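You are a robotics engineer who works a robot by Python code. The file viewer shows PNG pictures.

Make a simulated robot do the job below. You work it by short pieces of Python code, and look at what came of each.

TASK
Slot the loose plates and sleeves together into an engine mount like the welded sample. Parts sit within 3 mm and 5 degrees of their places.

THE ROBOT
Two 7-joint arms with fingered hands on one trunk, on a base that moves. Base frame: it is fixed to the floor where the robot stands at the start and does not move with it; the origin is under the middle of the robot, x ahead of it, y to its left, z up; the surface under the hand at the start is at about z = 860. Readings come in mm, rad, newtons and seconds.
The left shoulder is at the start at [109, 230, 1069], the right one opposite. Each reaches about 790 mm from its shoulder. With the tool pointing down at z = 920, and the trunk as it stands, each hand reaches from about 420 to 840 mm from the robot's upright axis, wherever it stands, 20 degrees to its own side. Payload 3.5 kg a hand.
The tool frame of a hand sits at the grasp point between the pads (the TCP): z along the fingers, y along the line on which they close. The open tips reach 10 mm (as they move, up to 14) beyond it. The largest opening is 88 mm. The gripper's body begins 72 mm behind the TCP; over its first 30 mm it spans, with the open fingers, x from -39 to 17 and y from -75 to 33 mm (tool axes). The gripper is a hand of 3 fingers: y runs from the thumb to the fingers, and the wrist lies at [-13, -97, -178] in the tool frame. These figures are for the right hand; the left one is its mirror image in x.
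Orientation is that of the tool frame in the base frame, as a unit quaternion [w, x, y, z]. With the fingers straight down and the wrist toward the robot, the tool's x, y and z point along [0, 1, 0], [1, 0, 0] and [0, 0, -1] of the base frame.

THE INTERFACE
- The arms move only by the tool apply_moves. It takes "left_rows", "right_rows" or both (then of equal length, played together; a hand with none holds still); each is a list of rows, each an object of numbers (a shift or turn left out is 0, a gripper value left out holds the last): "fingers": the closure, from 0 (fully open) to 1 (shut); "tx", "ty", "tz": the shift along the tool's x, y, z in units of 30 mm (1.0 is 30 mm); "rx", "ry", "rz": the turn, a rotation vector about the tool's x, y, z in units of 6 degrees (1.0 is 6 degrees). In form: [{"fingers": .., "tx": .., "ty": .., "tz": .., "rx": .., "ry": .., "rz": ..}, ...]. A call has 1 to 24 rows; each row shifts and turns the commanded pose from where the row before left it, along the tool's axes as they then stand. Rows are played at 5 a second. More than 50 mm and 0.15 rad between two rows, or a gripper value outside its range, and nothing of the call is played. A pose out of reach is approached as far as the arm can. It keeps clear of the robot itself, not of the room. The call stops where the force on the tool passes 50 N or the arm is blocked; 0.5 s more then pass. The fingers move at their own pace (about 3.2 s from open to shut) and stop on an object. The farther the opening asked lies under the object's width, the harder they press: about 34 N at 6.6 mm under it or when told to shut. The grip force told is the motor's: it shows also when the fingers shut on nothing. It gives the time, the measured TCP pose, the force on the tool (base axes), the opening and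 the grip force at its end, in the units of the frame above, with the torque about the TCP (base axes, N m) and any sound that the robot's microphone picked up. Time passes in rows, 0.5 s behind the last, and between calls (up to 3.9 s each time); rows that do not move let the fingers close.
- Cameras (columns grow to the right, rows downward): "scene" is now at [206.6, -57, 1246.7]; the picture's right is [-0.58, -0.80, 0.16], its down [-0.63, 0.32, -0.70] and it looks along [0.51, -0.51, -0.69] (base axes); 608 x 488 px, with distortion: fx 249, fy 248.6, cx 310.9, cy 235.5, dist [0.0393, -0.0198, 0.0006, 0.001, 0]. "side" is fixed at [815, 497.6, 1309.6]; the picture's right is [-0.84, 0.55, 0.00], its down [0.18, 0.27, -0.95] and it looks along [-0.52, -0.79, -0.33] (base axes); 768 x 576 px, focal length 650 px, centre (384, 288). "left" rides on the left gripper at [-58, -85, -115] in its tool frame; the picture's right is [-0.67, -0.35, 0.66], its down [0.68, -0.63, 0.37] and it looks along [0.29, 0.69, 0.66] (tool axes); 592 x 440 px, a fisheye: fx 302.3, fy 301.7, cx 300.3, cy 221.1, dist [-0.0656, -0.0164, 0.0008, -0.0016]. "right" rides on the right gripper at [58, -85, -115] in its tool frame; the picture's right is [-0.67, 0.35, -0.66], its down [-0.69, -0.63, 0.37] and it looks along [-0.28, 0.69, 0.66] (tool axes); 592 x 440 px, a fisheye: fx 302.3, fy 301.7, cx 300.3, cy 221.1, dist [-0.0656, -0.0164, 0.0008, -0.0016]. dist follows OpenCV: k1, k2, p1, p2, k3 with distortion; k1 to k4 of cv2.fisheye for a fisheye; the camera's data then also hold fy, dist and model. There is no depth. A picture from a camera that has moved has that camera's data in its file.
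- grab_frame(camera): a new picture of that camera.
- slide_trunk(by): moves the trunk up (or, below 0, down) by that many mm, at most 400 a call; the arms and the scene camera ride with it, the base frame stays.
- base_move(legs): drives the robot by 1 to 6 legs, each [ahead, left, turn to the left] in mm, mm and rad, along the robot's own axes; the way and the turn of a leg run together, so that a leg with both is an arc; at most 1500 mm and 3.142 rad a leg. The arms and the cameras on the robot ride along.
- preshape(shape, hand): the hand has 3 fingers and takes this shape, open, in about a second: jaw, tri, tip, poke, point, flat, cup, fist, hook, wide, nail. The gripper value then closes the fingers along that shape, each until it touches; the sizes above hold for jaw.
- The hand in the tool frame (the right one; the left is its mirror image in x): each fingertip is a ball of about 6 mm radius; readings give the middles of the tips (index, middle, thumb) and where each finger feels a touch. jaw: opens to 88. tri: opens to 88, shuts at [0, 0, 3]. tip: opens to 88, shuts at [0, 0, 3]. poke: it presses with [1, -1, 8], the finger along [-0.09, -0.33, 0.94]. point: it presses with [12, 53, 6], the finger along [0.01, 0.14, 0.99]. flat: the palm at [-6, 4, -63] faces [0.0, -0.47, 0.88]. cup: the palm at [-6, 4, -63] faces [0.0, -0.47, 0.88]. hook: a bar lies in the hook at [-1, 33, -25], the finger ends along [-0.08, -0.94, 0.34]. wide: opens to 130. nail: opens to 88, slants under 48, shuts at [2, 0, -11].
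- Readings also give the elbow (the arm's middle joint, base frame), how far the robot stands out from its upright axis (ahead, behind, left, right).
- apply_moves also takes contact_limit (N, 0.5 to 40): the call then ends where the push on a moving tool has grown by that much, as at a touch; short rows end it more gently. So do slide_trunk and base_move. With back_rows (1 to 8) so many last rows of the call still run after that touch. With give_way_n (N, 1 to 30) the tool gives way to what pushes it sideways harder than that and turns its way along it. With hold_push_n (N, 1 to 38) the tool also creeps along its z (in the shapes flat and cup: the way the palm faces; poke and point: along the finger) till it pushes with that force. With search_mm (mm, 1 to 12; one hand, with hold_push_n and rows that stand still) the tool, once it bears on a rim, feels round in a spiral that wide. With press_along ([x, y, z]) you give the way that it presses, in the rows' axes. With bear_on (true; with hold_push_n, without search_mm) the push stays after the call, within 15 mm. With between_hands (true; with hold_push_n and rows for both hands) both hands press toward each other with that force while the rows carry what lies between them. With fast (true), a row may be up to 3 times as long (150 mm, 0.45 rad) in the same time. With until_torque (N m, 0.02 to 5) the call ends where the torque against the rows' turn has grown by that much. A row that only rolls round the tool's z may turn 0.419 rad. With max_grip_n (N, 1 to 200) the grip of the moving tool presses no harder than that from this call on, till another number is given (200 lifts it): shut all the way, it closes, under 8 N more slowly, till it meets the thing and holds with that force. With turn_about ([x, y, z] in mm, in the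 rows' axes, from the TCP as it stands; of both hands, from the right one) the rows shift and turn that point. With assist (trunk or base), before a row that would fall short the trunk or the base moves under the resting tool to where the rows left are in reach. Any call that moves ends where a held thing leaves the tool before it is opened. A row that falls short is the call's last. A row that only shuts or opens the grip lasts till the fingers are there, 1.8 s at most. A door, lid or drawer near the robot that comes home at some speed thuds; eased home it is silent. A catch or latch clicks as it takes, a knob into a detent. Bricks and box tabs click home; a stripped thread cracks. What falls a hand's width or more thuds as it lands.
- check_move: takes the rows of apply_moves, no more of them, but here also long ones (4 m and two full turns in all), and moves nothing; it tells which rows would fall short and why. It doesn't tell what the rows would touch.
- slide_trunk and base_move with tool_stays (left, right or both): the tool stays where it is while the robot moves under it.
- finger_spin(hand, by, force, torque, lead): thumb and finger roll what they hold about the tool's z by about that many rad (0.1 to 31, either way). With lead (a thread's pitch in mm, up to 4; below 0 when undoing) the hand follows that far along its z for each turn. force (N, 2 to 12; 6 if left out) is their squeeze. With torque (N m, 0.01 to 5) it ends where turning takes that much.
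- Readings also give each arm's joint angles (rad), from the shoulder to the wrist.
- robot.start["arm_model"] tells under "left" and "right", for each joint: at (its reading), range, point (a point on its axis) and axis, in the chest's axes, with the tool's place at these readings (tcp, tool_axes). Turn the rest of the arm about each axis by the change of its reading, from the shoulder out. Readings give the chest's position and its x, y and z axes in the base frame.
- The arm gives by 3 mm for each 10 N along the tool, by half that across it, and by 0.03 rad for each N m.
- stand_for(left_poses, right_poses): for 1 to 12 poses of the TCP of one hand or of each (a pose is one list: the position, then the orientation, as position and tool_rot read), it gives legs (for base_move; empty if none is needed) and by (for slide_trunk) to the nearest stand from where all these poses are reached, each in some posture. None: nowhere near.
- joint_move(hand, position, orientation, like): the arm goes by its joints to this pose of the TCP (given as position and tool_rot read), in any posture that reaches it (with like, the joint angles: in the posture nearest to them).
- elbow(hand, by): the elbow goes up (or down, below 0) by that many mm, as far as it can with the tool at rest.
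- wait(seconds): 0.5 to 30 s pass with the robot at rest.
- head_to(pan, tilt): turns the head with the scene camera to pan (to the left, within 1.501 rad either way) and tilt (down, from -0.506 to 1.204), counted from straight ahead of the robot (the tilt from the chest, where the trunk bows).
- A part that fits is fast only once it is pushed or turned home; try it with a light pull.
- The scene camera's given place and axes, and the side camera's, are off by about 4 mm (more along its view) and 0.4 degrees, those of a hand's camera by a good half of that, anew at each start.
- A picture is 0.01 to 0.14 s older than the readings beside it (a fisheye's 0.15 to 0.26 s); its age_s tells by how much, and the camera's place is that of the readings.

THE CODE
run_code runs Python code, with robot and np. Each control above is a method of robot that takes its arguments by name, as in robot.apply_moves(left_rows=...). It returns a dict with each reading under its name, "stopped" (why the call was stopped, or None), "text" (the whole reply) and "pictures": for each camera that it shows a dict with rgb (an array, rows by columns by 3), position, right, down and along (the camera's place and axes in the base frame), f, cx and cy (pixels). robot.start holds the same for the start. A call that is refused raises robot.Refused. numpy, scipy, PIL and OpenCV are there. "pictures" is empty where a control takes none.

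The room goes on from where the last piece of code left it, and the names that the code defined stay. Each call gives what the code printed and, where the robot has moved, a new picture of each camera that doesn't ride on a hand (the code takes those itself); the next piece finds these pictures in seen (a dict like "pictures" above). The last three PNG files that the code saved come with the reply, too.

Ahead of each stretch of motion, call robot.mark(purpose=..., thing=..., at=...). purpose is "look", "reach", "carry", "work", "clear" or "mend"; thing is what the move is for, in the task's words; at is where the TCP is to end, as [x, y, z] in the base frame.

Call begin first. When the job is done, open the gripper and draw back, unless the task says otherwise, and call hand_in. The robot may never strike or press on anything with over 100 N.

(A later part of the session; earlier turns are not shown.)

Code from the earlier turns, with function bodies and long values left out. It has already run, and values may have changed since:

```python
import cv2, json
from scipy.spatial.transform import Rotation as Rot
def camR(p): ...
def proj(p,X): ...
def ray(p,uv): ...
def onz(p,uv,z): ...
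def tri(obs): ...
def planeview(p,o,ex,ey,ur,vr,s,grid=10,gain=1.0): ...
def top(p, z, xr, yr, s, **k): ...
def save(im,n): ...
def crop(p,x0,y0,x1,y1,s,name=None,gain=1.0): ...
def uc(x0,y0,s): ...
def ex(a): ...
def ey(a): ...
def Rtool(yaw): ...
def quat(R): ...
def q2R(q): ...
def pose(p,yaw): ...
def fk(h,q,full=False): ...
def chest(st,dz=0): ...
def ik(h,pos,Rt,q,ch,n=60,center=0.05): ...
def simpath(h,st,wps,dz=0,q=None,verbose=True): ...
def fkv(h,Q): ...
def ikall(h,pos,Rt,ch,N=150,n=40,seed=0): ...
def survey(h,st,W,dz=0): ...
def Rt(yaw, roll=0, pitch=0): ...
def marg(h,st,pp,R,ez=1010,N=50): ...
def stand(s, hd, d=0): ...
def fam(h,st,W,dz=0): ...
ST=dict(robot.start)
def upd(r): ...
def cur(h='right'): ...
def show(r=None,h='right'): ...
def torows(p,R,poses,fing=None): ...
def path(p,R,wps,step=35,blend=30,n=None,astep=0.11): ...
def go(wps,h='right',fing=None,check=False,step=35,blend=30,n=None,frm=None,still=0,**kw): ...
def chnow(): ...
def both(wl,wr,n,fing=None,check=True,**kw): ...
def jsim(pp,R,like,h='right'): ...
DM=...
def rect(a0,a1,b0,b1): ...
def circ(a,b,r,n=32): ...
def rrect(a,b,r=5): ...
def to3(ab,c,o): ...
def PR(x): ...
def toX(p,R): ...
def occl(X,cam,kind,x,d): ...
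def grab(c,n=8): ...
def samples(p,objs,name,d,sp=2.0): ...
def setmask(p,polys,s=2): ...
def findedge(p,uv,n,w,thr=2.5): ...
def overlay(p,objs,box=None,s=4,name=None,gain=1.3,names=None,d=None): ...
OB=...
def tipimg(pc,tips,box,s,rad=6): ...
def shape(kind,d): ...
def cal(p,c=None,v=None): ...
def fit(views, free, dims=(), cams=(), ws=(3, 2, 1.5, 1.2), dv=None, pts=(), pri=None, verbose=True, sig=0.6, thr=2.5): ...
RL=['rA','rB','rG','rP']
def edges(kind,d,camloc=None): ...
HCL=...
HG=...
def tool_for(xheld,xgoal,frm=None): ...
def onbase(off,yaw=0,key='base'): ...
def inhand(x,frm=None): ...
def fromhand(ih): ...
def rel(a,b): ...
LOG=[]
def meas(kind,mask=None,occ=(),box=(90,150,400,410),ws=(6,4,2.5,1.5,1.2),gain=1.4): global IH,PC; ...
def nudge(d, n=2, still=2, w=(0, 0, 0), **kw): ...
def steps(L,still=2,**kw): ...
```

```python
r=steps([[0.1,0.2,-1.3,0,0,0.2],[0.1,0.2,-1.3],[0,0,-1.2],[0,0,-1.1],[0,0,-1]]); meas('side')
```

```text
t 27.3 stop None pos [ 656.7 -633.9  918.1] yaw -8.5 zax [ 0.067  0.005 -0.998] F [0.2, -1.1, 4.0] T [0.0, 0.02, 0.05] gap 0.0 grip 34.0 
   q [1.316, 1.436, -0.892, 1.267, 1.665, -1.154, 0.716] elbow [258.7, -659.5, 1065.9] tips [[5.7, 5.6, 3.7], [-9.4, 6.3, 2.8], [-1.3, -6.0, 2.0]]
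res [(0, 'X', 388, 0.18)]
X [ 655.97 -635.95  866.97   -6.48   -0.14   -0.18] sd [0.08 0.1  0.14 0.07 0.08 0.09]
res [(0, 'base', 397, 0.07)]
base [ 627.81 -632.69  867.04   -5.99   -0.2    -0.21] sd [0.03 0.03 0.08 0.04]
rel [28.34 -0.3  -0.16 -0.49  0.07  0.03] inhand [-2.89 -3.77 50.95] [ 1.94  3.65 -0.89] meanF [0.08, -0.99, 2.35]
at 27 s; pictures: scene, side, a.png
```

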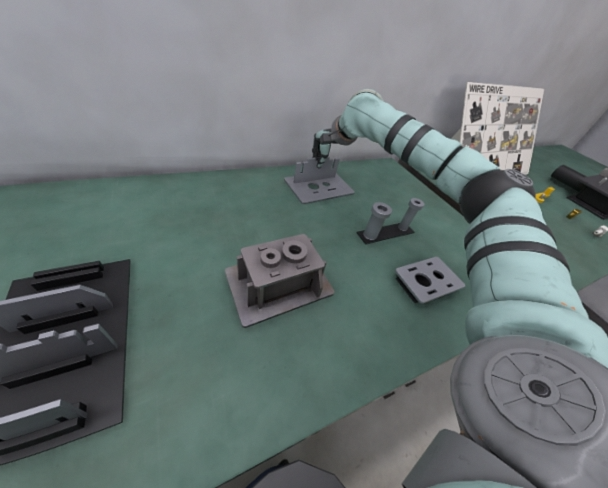

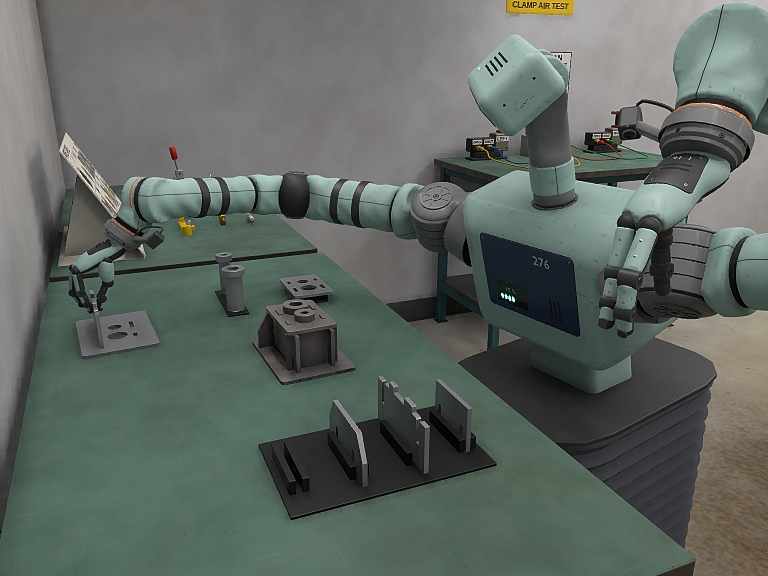

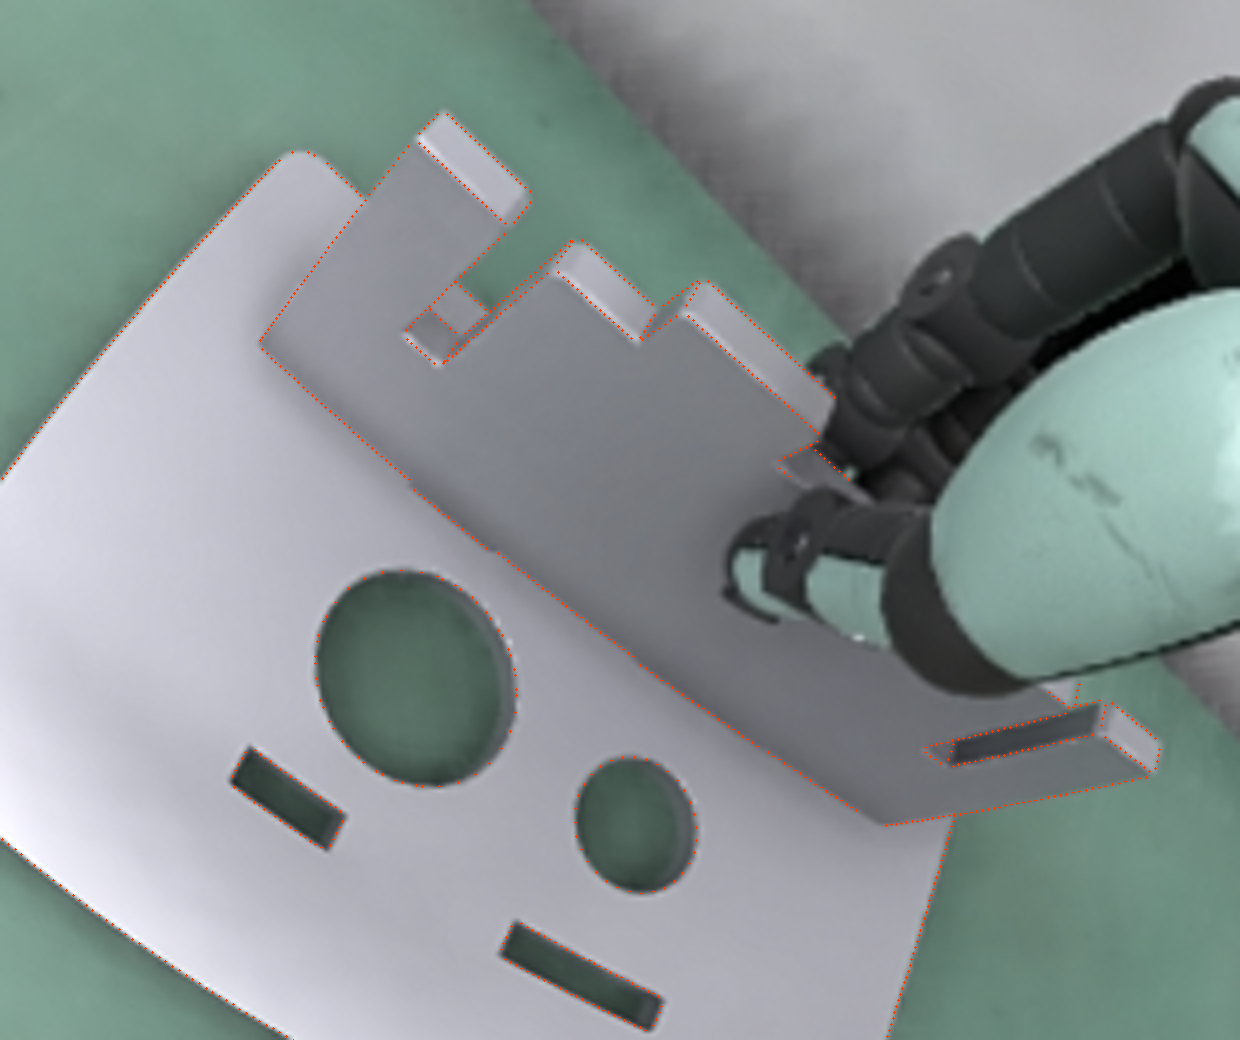

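```python
robot.mark(purpose='clear',thing='far side plate',at=[657,-634,965])
r=upd(robot.apply_moves(right_rows=[{'fingers':0.72}])); show()
p,R=cur()
r=go([(p+[0,0,48],R)],step=16,still=1)
PC={c:grab(c) for c in ['right','scene','side']}; LOG.append(PC); setmask(PC['right'],HCL)
OB['B'][1]=onbase([28,0,0])
fit([(PC['right'],['B','base'],[])],{'B':[0,1,2,3,4,5],'base':[0,1,2,3]},ws=(5,3,2,1.5)); print(rel('B','base').round(2))
overlay(PC['right'],{k:OB[k] for k in ['B','base']},(70,190,370,440),4,'a.png')
gA=np.array([416.6,-66.2,920.]); RA=Rt(-10.4)
wp=[(gA-ey(-10.4)*130+[0,0,65],RA),(gA-ey(-10.4)*5+[0,0,55],RA),(gA,RA)]
go(wp,check=True,step=38)
```

```text
t 29.6 stop None pos [ 658.1 -634.8  918.5] yaw -8.3 zax [ 0.066  0.007 -0.998] F [-0.7, 0.1, 0.1] T [0.0, 0.03, -0.03] gap 25.5 grip 0.1 
   q [1.319, 1.436, -0.89, 1.267, 1.667, -1.159, 0.717] elbow [260.6, -657.7, 1065.0] tips [[5.5, 18.3, 3.3], [-9.0, 18.2, 3.9], [0.3, -18.9, 1.7]]
t 31.1 stop None pos [ 655.9 -633.8  959.9] yaw -8.5 zax [ 0.066  0.006 -0.998] F [0.1, -0.3, 0.5] T [0.03, 0.02, 0.04] gap 25.6 grip 0.0 
   q [1.401, 1.447, -0.869, 1.248, 1.724, -1.281, 0.726] elbow [261.4, -655.9, 1080.5] tips [[5.5, 18.3, 3.3], [-9.0, 18.2, 3.9], [0.3, -18.9, 1.7]]
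res [(0, 'B', 243, 0.14), (0, 'base', 361, 0.12)]
B [ 655.64 -635.09  866.66   -6.44   -0.38   -0.25] sd [0.23 0.17 0.28 0.1  0.25 0.15]
base [ 626.85 -631.95  867.11   -6.11   -0.2    -0.21] sd [0.04 0.04 0.11 0.05]
[28.96 -0.05 -0.55 -0.33 -0.17 -0.04]
21 every row is in reach
right fingertips at the last pose, as now bent (base frame): [[433.0, -67.0, 920.0], [430.0, -81.0, 920.0], [396.0, -65.0, 921.0]]
at 31 s; pictures: scene, side, a.png
```

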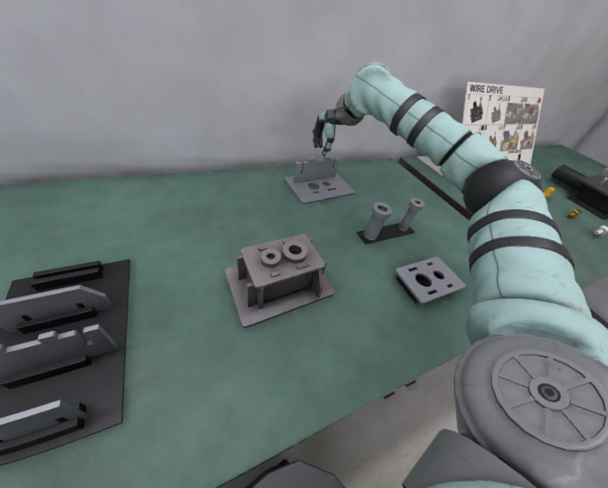

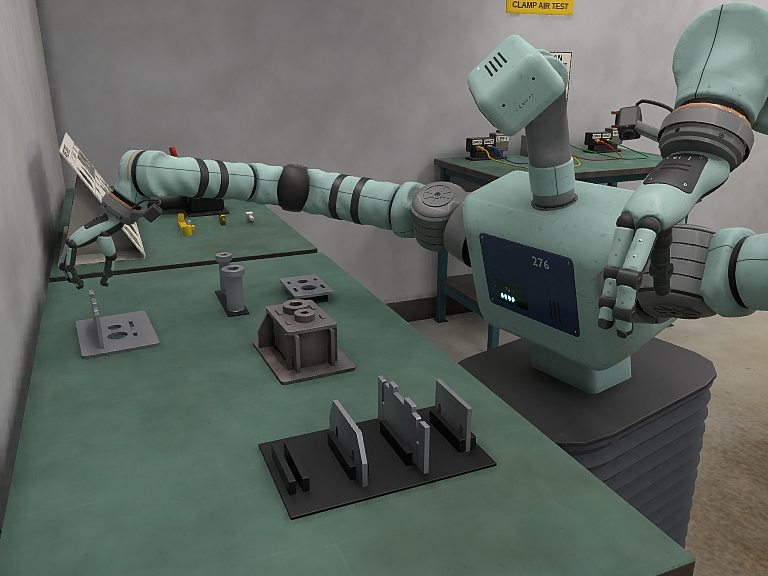

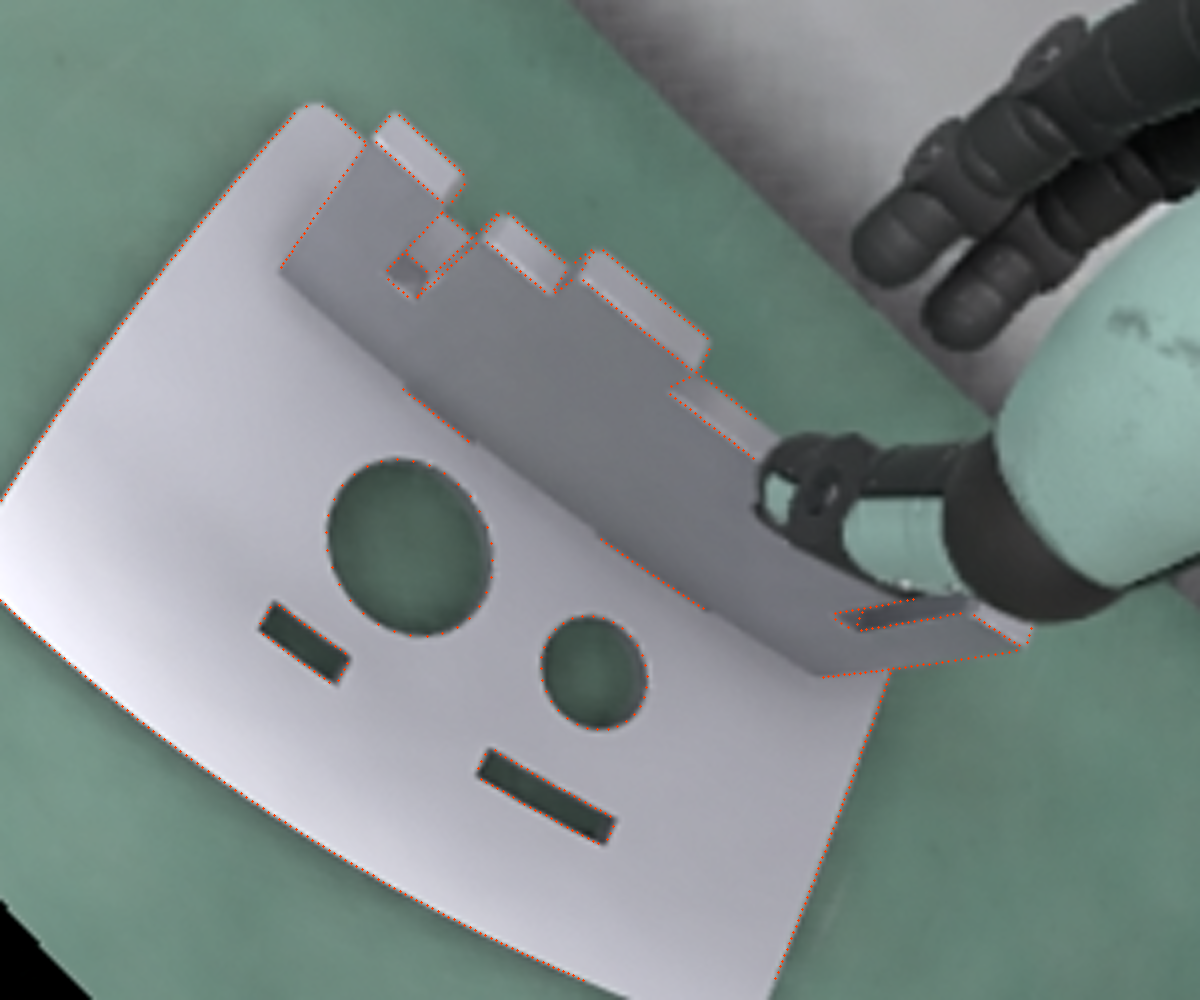

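```python
import re
def cmdpose():
    p,R=cur(); offs=[]
    for d in ([0,0,0],[.33,.33,.33],[-.33,-.33,-.33]):
        t=robot.check_move(right_rows=[dict(tx=d[0]/30,ty=d[1]/30,tz=d[2]/30)])['text']
        tp=np.array(json.loads(re.search(r'right fingertips[^\[]*(\[\[.*\]\])',t).group(1)))
        offs.append((tp-((np.array(ST['right_fingertips'])+d)@R.T+p)).mean(0))
    off=np.mean(offs,0); print('cmd offset',off.round(1)); return p+off,R
robot.mark(purpose='reach',thing='second side plate in the rack',at=list(gA))
r=go(wp,step=38,frm=cmdpose(),still=2)
PC={c:grab(c) for c in ['right','scene','side']}; LOG.append(PC); setmask(PC['right'],HCL)
fit([(PC['right'],['A'],RL)],{'A':[0,1,2,3]},ws=(6,4,3,2,1.5))
fit([(PC['right'],['G'],RL+['A'])],{'G':[0,1,2,3]},ws=(4,3,2,1.5))
fit([(PC['right'],['P'],RL+['A'])],{'P':[0,1,2,3]},ws=(6,4,3,2,1.5))
print(inhand(OB['A'][1])[0])
overlay(PC['right'],{k:OB[k] for k in ['A','G','P']},(100,120,420,440),4,'a.png')
```

```text
cmd offset [ 0.8 -1.4  2.1]
t 36.7 stop None pos [412.4 -66.  920.2] yaw -10.0 zax [ 0.  0. -1.] F [-0.1, 0.0, -0.1] T [0.01, 0.02, -0.01] gap 25.6 grip 0.0 
   q [2.143, 0.384, -1.414, 1.834, 1.997, -2.115, 2.82] elbow [379.8, -337.4, 1146.9] tips [[5.5, 18.3, 3.3], [-9.0, 18.2, 3.9], [0.3, -18.9, 1.7]]
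res [(0, 'A', 270, 0.23)]
A [416.52 -67.12 870.21 -10.38   0.     0.  ] sd [0.09 0.05 0.14 0.06]
res [(0, 'G', 151, 0.34)]
G [484.7  -79.06 864.61 -10.48   0.     0.  ] sd [0.99 0.25 0.67 0.42]
res [(0, 'P', 249, 0.23)]
P [347.55 -54.66 863.88 -10.43   0.     0.  ] sd [0.05 0.1  0.35 0.05]
[-0.38774987  4.25283448 49.98852954]
at 37 s; pictures: scene, side, a.png
```

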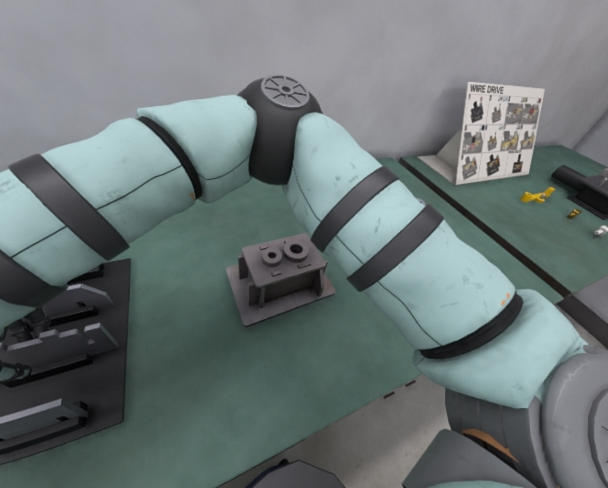

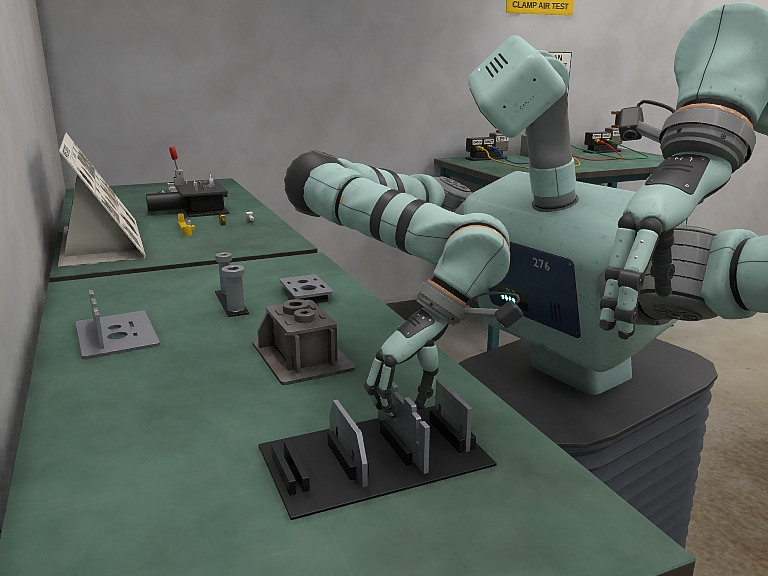

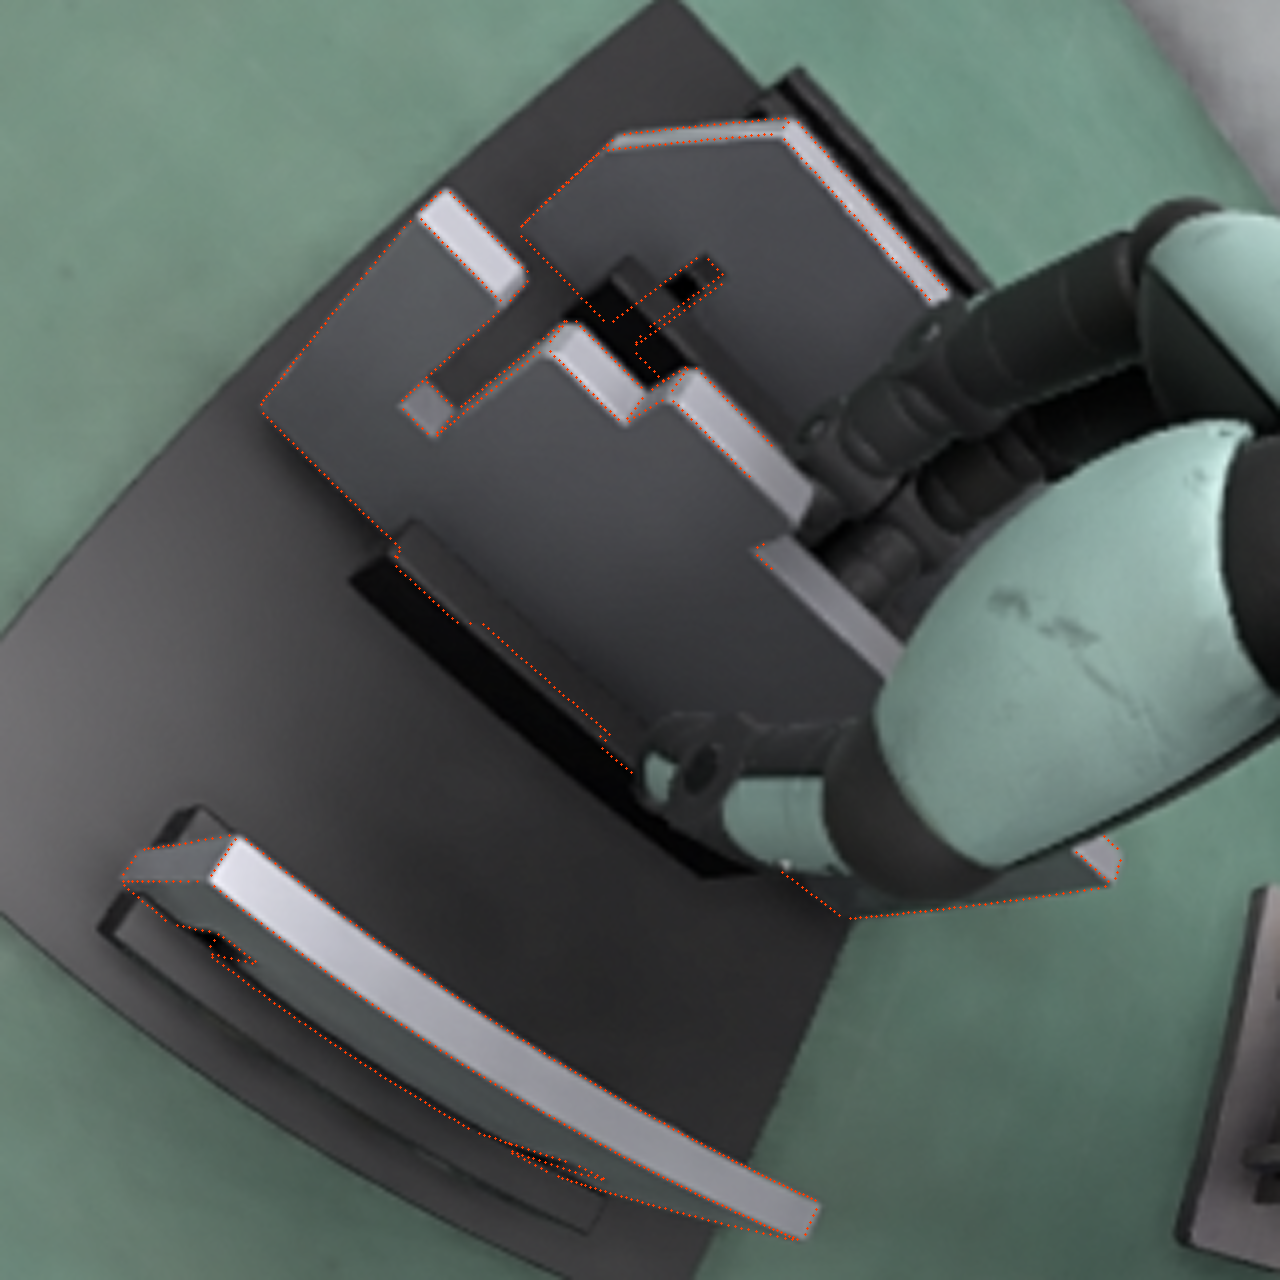

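```python
r=upd(robot.apply_moves(right_rows=[{'ty':2.4/30,'fingers':0.78,'rz':0.3/6},{'ty':2.1/30,'fingers':0.84},{'fingers':1.0}])); show(); print(r.get('right_touch'))
IH=inhand(OB['A'][1])
assert ST['right_grip_force']>20 and len(r.get('right_touch'))==3
robot.mark(purpose='carry',thing='second side plate',at=[600,-629,917])
r=upd(robot.apply_moves(right_rows=[{'tz':-d/30} for d in (4,10,16,20,18,10)]+[{}])); show(); print(r.get('right_touch'))
PC={c:grab(c) for c in ['right']}; setmask(PC['right'],HG)
OB['X']=['side',fromhand(IH)]
fit([(PC['right'],['X'],[])],{'X':[0,1,2,3,4,5]},ws=(8,5,3,2,1.5)); IH=inhand(OB['X'][1])
overlay(PC['right'],{'X':OB['X']},(140,160,400,380),5,'a.png',gain=1.6)
```

```text
t 38.0 stop None pos [417.8 -67.4 919.6] yaw -10.3 zax [-0.002 -0.001 -1.   ] F [0.6, -0.1, 0.9] T [0.02, -0.05, 0.01] gap 8.8 grip 33.9 
   q [2.143, 0.386, -1.417, 1.824, 1.998, -2.115, 2.817] elbow [381.3, -337.8, 1148.4] tips [[5.0, 8.5, 2.1], [-9.0, 8.2, 1.8], [1.1, -4.7, 0.0]]
[[4.9, 4.4, 1.6], [-8.7, 4.7, 1.5], [0.9, -1.7, 0.2]]
t 39.6 stop None pos [417.2 -68.  998.5] yaw -10.3 zax [-0.003 -0.003 -1.   ] F [-0.5, -0.8, -4.7] T [0.01, 0.02, 0.01] gap 6.8 grip 34.1 
   q [2.285, 0.447, -1.342, 1.758, 2.18, -2.164, 2.735] elbow [358.1, -346.0, 1197.7] tips [[4.4, 6.7, 2.6], [-9.0, 8.2, 1.8], [1.1, -4.7, 0.0]]
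[[3.5, 4.8, 2.0], [-9.2, 4.4, 0.9], [0.6, -0.9, -0.1]]
res [(0, 'X', 430, 0.23)]
X [413.24 -66.54 949.02 -11.27   4.51  -0.37] sd [0.06 0.08 0.12 0.06 0.07 0.08]
at 40 s; pictures: scene, side, a.png
```

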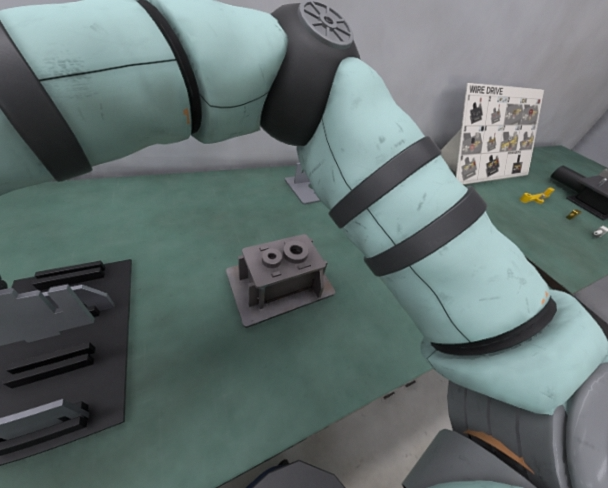

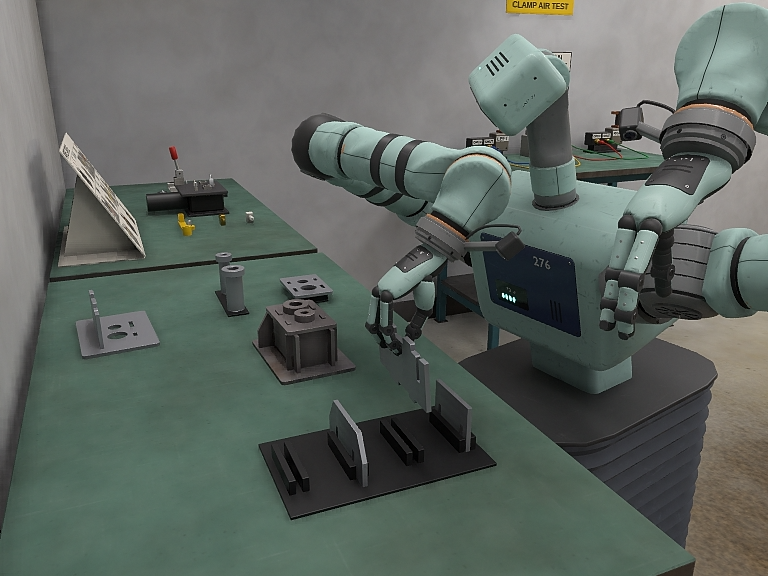

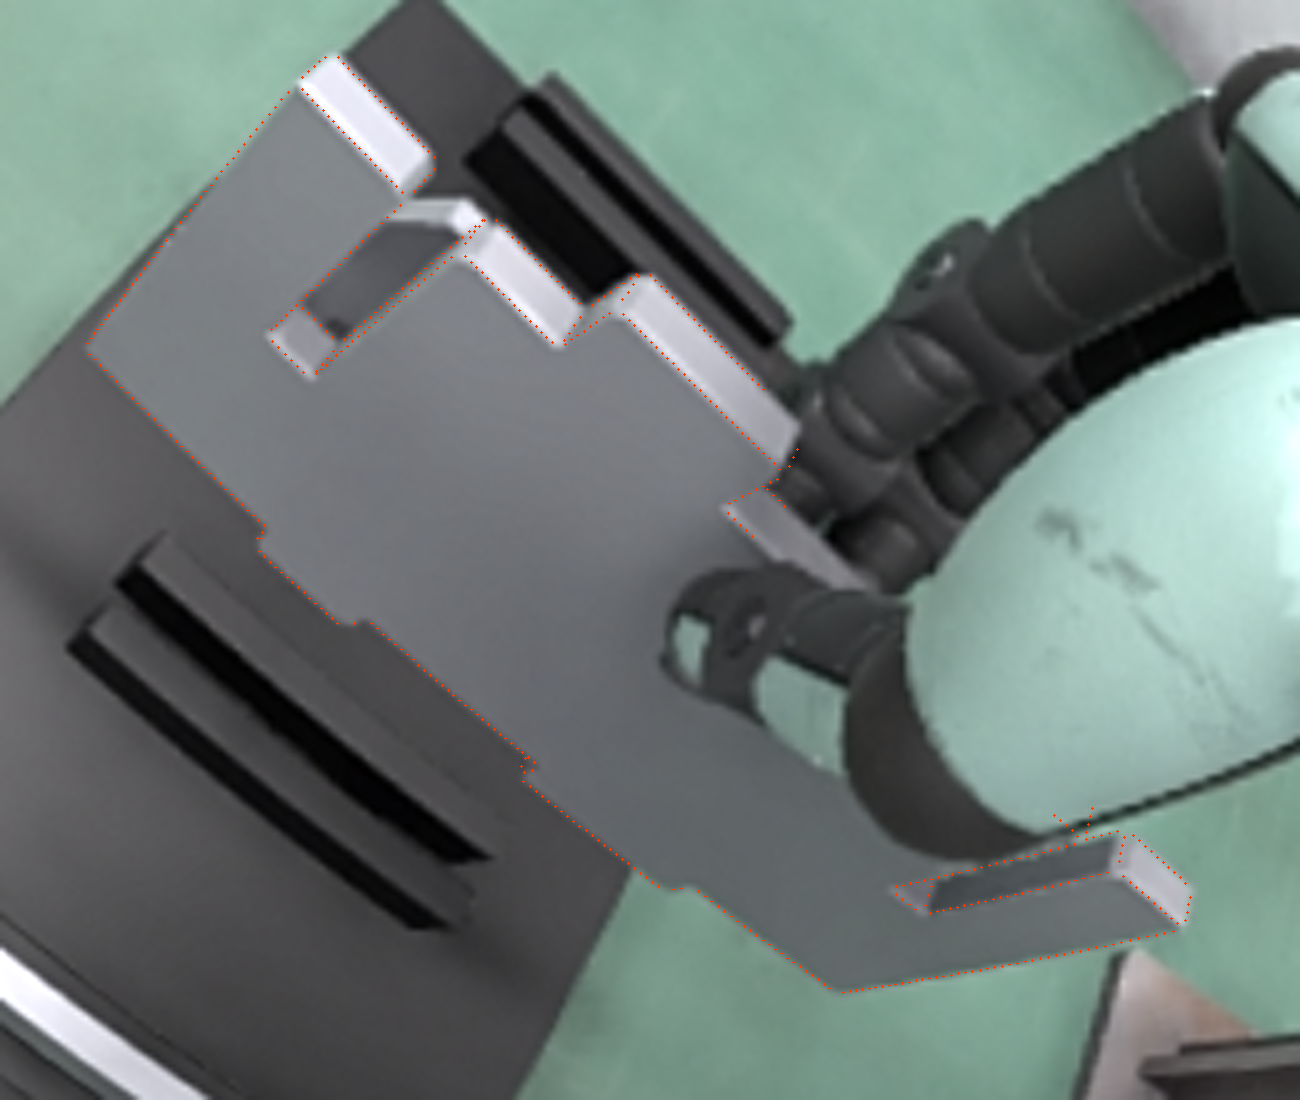

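```python
OB['base'][1]=np.array([627.7,-631.9,866.6,-6.0,-0.2,-0.2])
def meas(kind,mask=None,occ=(),box=(90,130,420,410),ws=(6,4,2.5,1.5,1.2),gain=1.4,wb=(5,3,2,1.5,1.2)):
    global IH,PC
    PC={c:grab(c) for c in ['right','scene','side']}; LOG.append(PC); pr=PC['right']; setmask(pr,mask or HG)
    OB['X']=[kind,fromhand(IH)]; rl={k:rel(k,'base') for k in occ}
    fit([(pr,['X'],['base']+list(occ))],{'X':[0,1,2,3,4,5]},ws=ws)
    fit([(pr,['base'],['X']+list(occ))],{'base':[0,1,2,3]},ws=wb)
    o,Rb=PR(OB['base'][1])
    for k in occ: a,Ra=PR(rl[k]); OB[k][1][:]=toX(o+Rb@a,Rb@Ra)
    IH=inhand(OB['X'][1]); print('rel',rel('X','base').round(2),'inhand',IH[0].round(2),Rot.from_matrix(Rt(0)@IH[1]).as_euler('ZYX',degrees=True).round(2),'meanF',ST.get('right_mean force'))
    overlay(pr,{k:OB[k] for k in ['X','base']+list(occ)},box,4,'a.png',gain=gain)
OB['B'][1]=onbase([28.2,0,0],-0.3)
pg,Rg=tool_for(OB['X'][1],onbase([-29,0,18])); print(pg)
wp=[(np.array([540,-330,1003.]),Rt(-8,0,2)),(pg+[-6,50,35],Rg),(pg,Rg)]
fr=cmdpose(); r=go(wp,check=True,step=38,frm=fr); assert 'every row' in r['text']
r=go(wp,step=38,frm=fr,still=3); meas('side',occ=['B'])
```

```text
[ 598.80981697 -629.61164219  934.14735134]
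cmd offset [ 0.8 -0.6  0.6]
18 every row is in reach
right fingertips at the last pose, as now bent (base frame): [[606.0, -626.0, 931.0], [606.0, -639.0, 931.0], [595.0, -628.0, 932.0]]
t 44.6 stop None pos [ 598.  -630.   932.5] yaw -5.2 zax [ 0.082 -0.007 -0.997] F [0.7, 0.6, -3.4] T [0.0, 0.0, -0.03] gap 6.7 grip 34.0 
   q [1.096, 1.648, -0.724, 1.574, 1.698, -1.119, 0.773] elbow [200.3, -685.6, 1085.1] tips [[4.9, 7.0, 2.0], [-11.6, 6.4, 0.6], [1.1, -4.7, 0.0]]
res [(0, 'X', 336, 0.39)]
X [ 598.   -629.97  878.4    -8.03    3.13    0.19] sd [0.11 0.14 0.18 0.14 0.11 0.15]
res [(0, 'base', 239, 0.08)]
base [ 627.33 -630.52  866.97   -6.17   -0.2    -0.2 ] sd [0.08 0.05 0.16 0.05]
rel [-29.18  -2.65  11.52  -1.85   3.34   0.38] inhand [-0.02 -4.44 53.92] [-2.87  7.82 -0.1 ] meanF [-0.18, -0.06, -3.82]
at 45 s; pictures: scene, side, a.png
```

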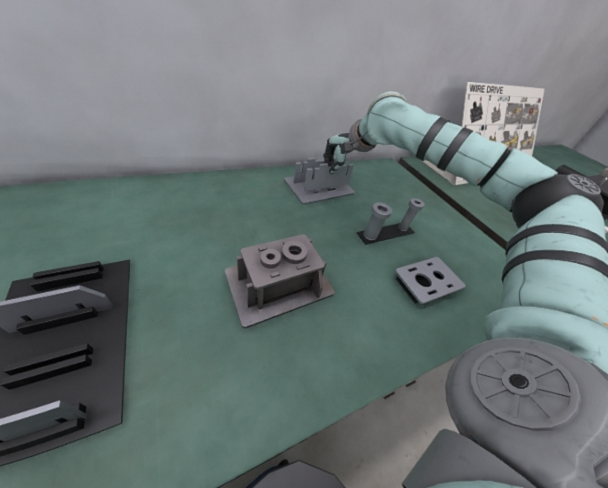

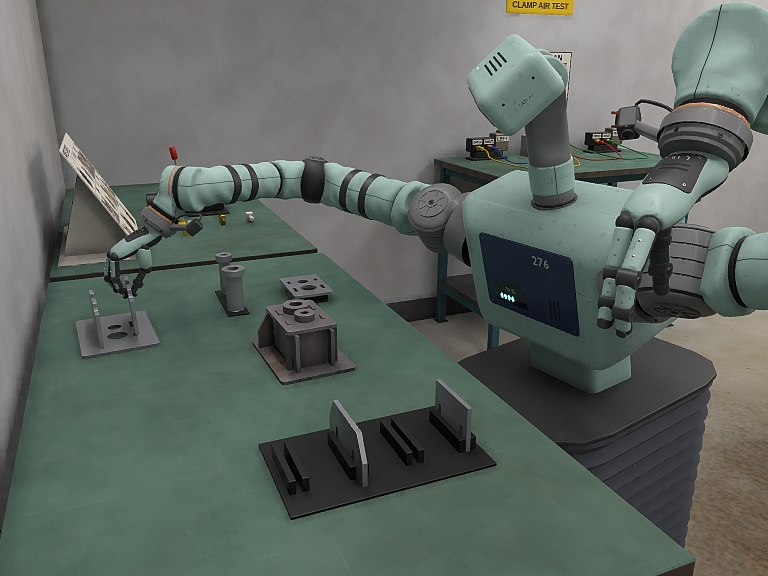

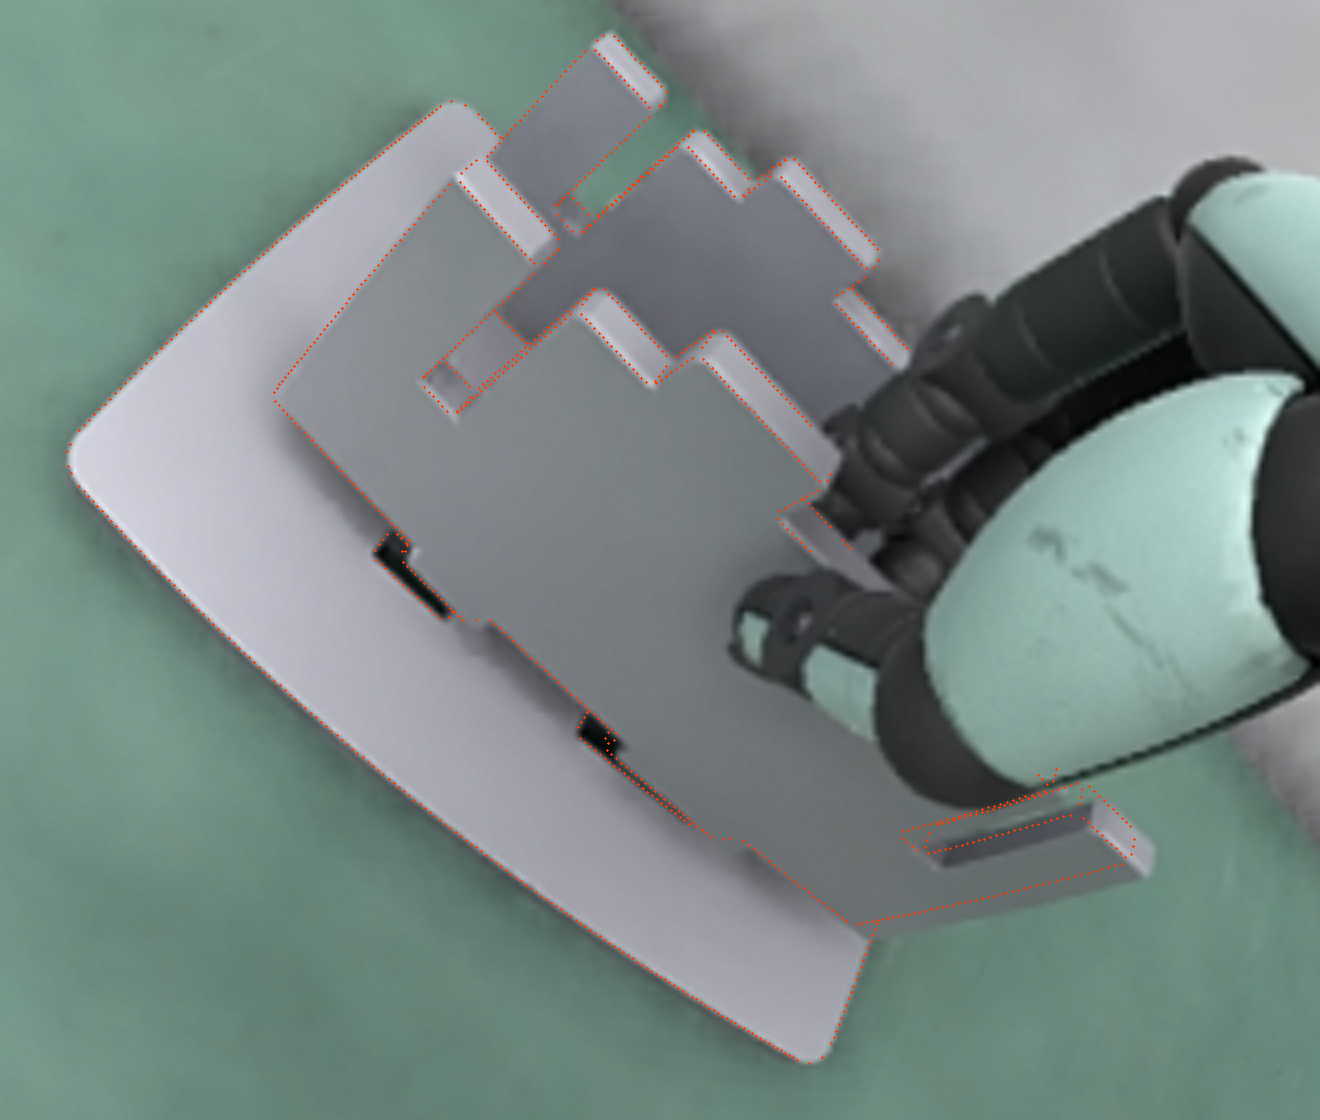

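```python
def score(p,name,occ):
    q=cal(p); objs={k:OB[k] for k in [name]+list(occ)}
    I,S_,uv,n,cl=samples(q,objs,name,DM); m,ok,g=findedge(p,uv,n,1.5)
    e=np.abs(((m-uv)*n).sum(1)); return float(np.mean(ok*np.exp(-(e/0.5)**2)))
def multifit(p,name,occ,N=10,sa=(3,3,2),sp=1.0,ws=(5,3,2,1.5),idx=[0,1,2,3,4,5],piv=None):
    x0=OB[name][1].copy(); rng=np.random.default_rng(1); best=[]; piv=cur()[0] if piv is None else piv
    for i in range(N):
        o,R=PR(x0); dR=Rot.from_euler('ZYX',rng.normal(size=3)*sa*(i>0),degrees=True).as_matrix(); dR=R@dR@R.T
        OB[name][1][:]=toX(piv+dR@(o-piv)+rng.normal(size=3)*sp*(i>0),dR@R)
        try: fit([(p,[name],occ)],{name:idx},ws=ws,verbose=False)
        except Exception as e: continue
        best.append((score(p,name,occ),OB[name][1].copy()))
    best.sort(key=lambda b:-b[0]); print('scores',[round(b[0],2) for b in best])
    OB[name][1][:]=best[0][1]; fit([(p,[name],occ)],{name:idx},ws=(1.5,1.2,1.2))
def meas(kind,mask=None,occ=(),box=(90,130,420,410),gain=1.4,wb=(5,3,2,1.5,1.2),N=10,new=True):
    global IH,PC
    if new: PC={c:grab(c) for c in ['right','scene','side']}; LOG.append(PC)
    pr=PC['right']; setmask(pr,mask or HG)
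    OB['X']=[kind,fromhand(IH)]; rl={k:rel(k,'base') for k in occ}
    multifit(pr,'X',['base']+list(occ),N=N)
    fit([(pr,['base'],['X']+list(occ))],{'base':[0,1,2,3]},ws=wb)
    o,Rb=PR(OB['base'][1])
    for k in occ: a,Ra=PR(rl[k]); OB[k][1][:]=toX(o+Rb@a,Rb@Ra)
    IH=inhand(OB['X'][1]); print('rel',rel('X','base').round(2),'inhand',IH[0].round(2),Rot.from_matrix(Rt(0)@IH[1]).as_euler('ZYX',degrees=True).round(2),'meanF',ST.get('right_mean force'),ST.get('right_touch'))
    overlay(pr,{k:OB[k] for k in ['X','base']+list(occ)},box,4,'a.png',gain=gain)
meas('side',occ=['B'],new=False,N=16)
```

```text
scores [0.64, 0.64, 0.64, 0.64, 0.43, 0.4, 0.39, 0.39, 0.38, 0.38, 0.37, 0.33, 0.33, 0.32, 0.28, 0.26]
res [(0, 'X', 449, 0.2)]
X [ 595.77 -630.7   881.68   -9.22    2.05   -1.07] sd [0.07 0.08 0.12 0.08 0.08 0.09]
res [(0, 'base', 240, 0.07)]
base [ 627.33 -630.52  866.96   -6.17   -0.2    -0.2 ] sd [0.08 0.05 0.16 0.05]
rel [-31.31  -3.62  14.82  -3.04   2.26  -0.88] inhand [-0.94 -6.32 50.47] [-4.06  6.74 -1.45] meanF [-0.18, -0.06, -3.82] [[4.9, 5.5, 2.2], [-11.5, 3.9, 1.1], [0.7, -1.0, 0.4]]
at 45 s; pictures: a.png
```

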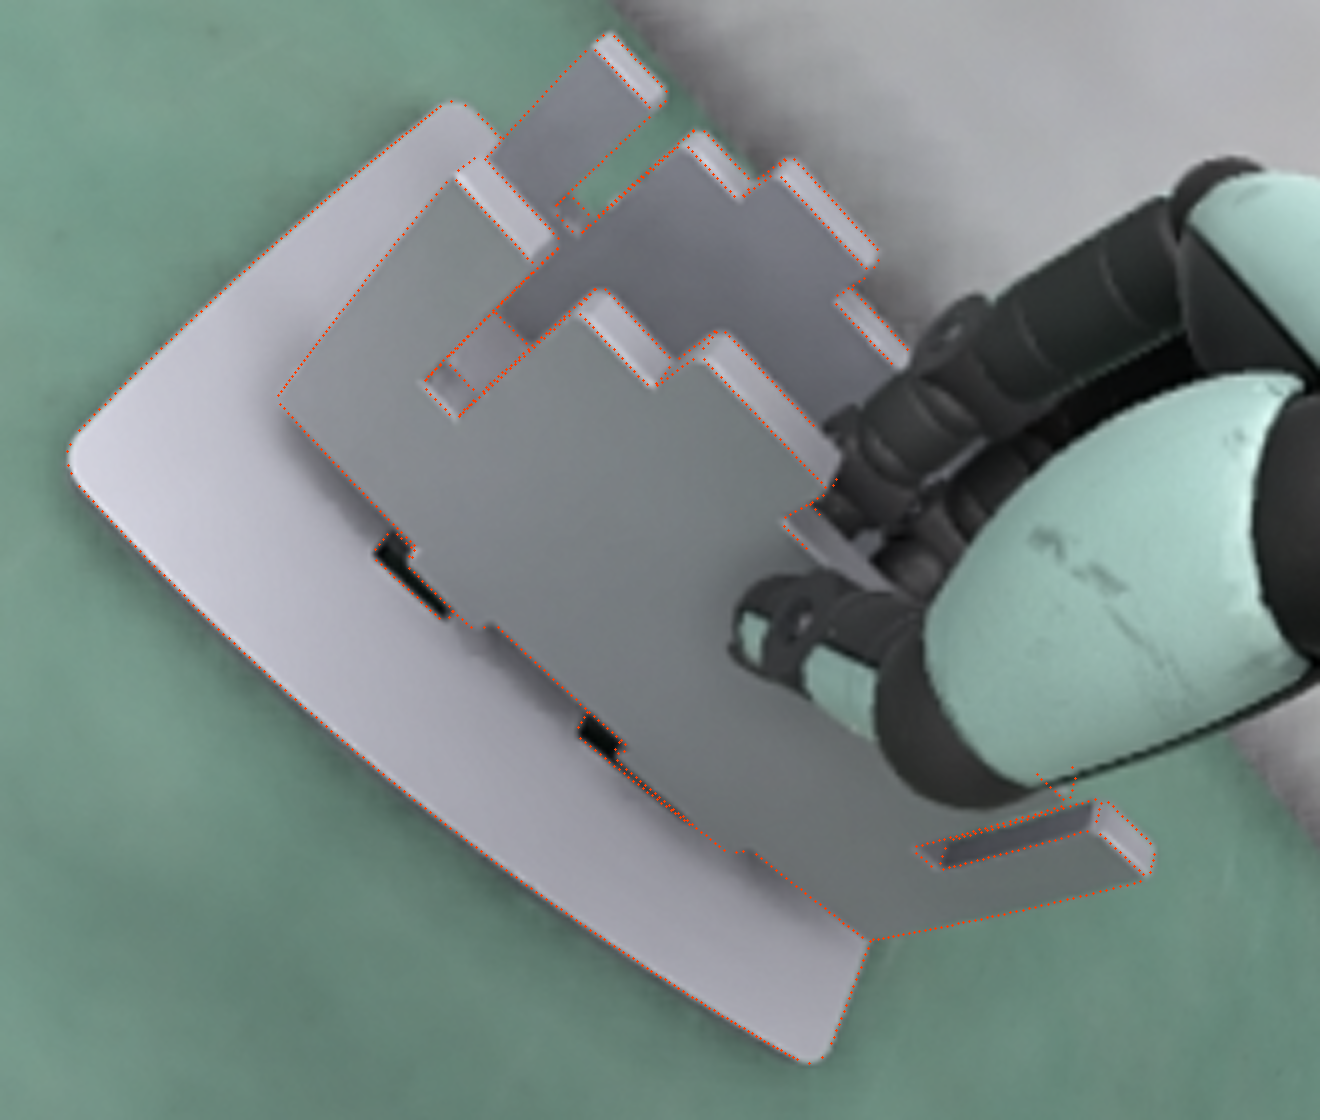

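```python
pg,Rg=tool_for(OB['X'][1],onbase([-28,-0.5,7.8]))
r=go([(pg,Rg)],n=4,still=2); meas('side',occ=['B'])
```

```text
t 46.0 stop None pos [ 599.8 -626.9  924.1] yaw -2.3 zax [ 0.122  0.012 -0.993] F [0.6, -0.2, -3.6] T [0.0, -0.03, 0.02] gap 6.7 grip 34.3 
   q [1.042, 1.662, -0.709, 1.59, 1.698, -1.004, 0.693] elbow [197.0, -687.3, 1083.6] tips [[3.6, 6.9, 2.3], [-12.4, 6.8, 0.8], [-0.4, -5.0, 0.4]]
scores [0.65, 0.65, 0.65, 0.65, 0.65, 0.65, 0.64, 0.48, 0.28, 0.25]
res [(0, 'X', 452, 0.2)]
X [ 599.35 -627.81  874.31   -7.66   -0.42   -1.37] sd [0.08 0.08 0.11 0.08 0.08 0.09]
res [(0, 'base', 243, 0.07)]
base [ 627.54 -631.31  865.64   -6.1    -0.2    -0.2 ] sd [0.08 0.05 0.14 0.05]
rel [-28.37   0.46   8.77  -1.57  -0.21  -1.17] inhand [-1.74 -6.44 49.36] [-5.55  6.42 -2.98] meanF [0.08, -0.14, -3.74] [[4.0, 5.2, 2.6], [-12.8, 3.9, -0.3], [0.2, -1.4, 0.2]]
at 46 s; pictures: scene, side, a.png
```

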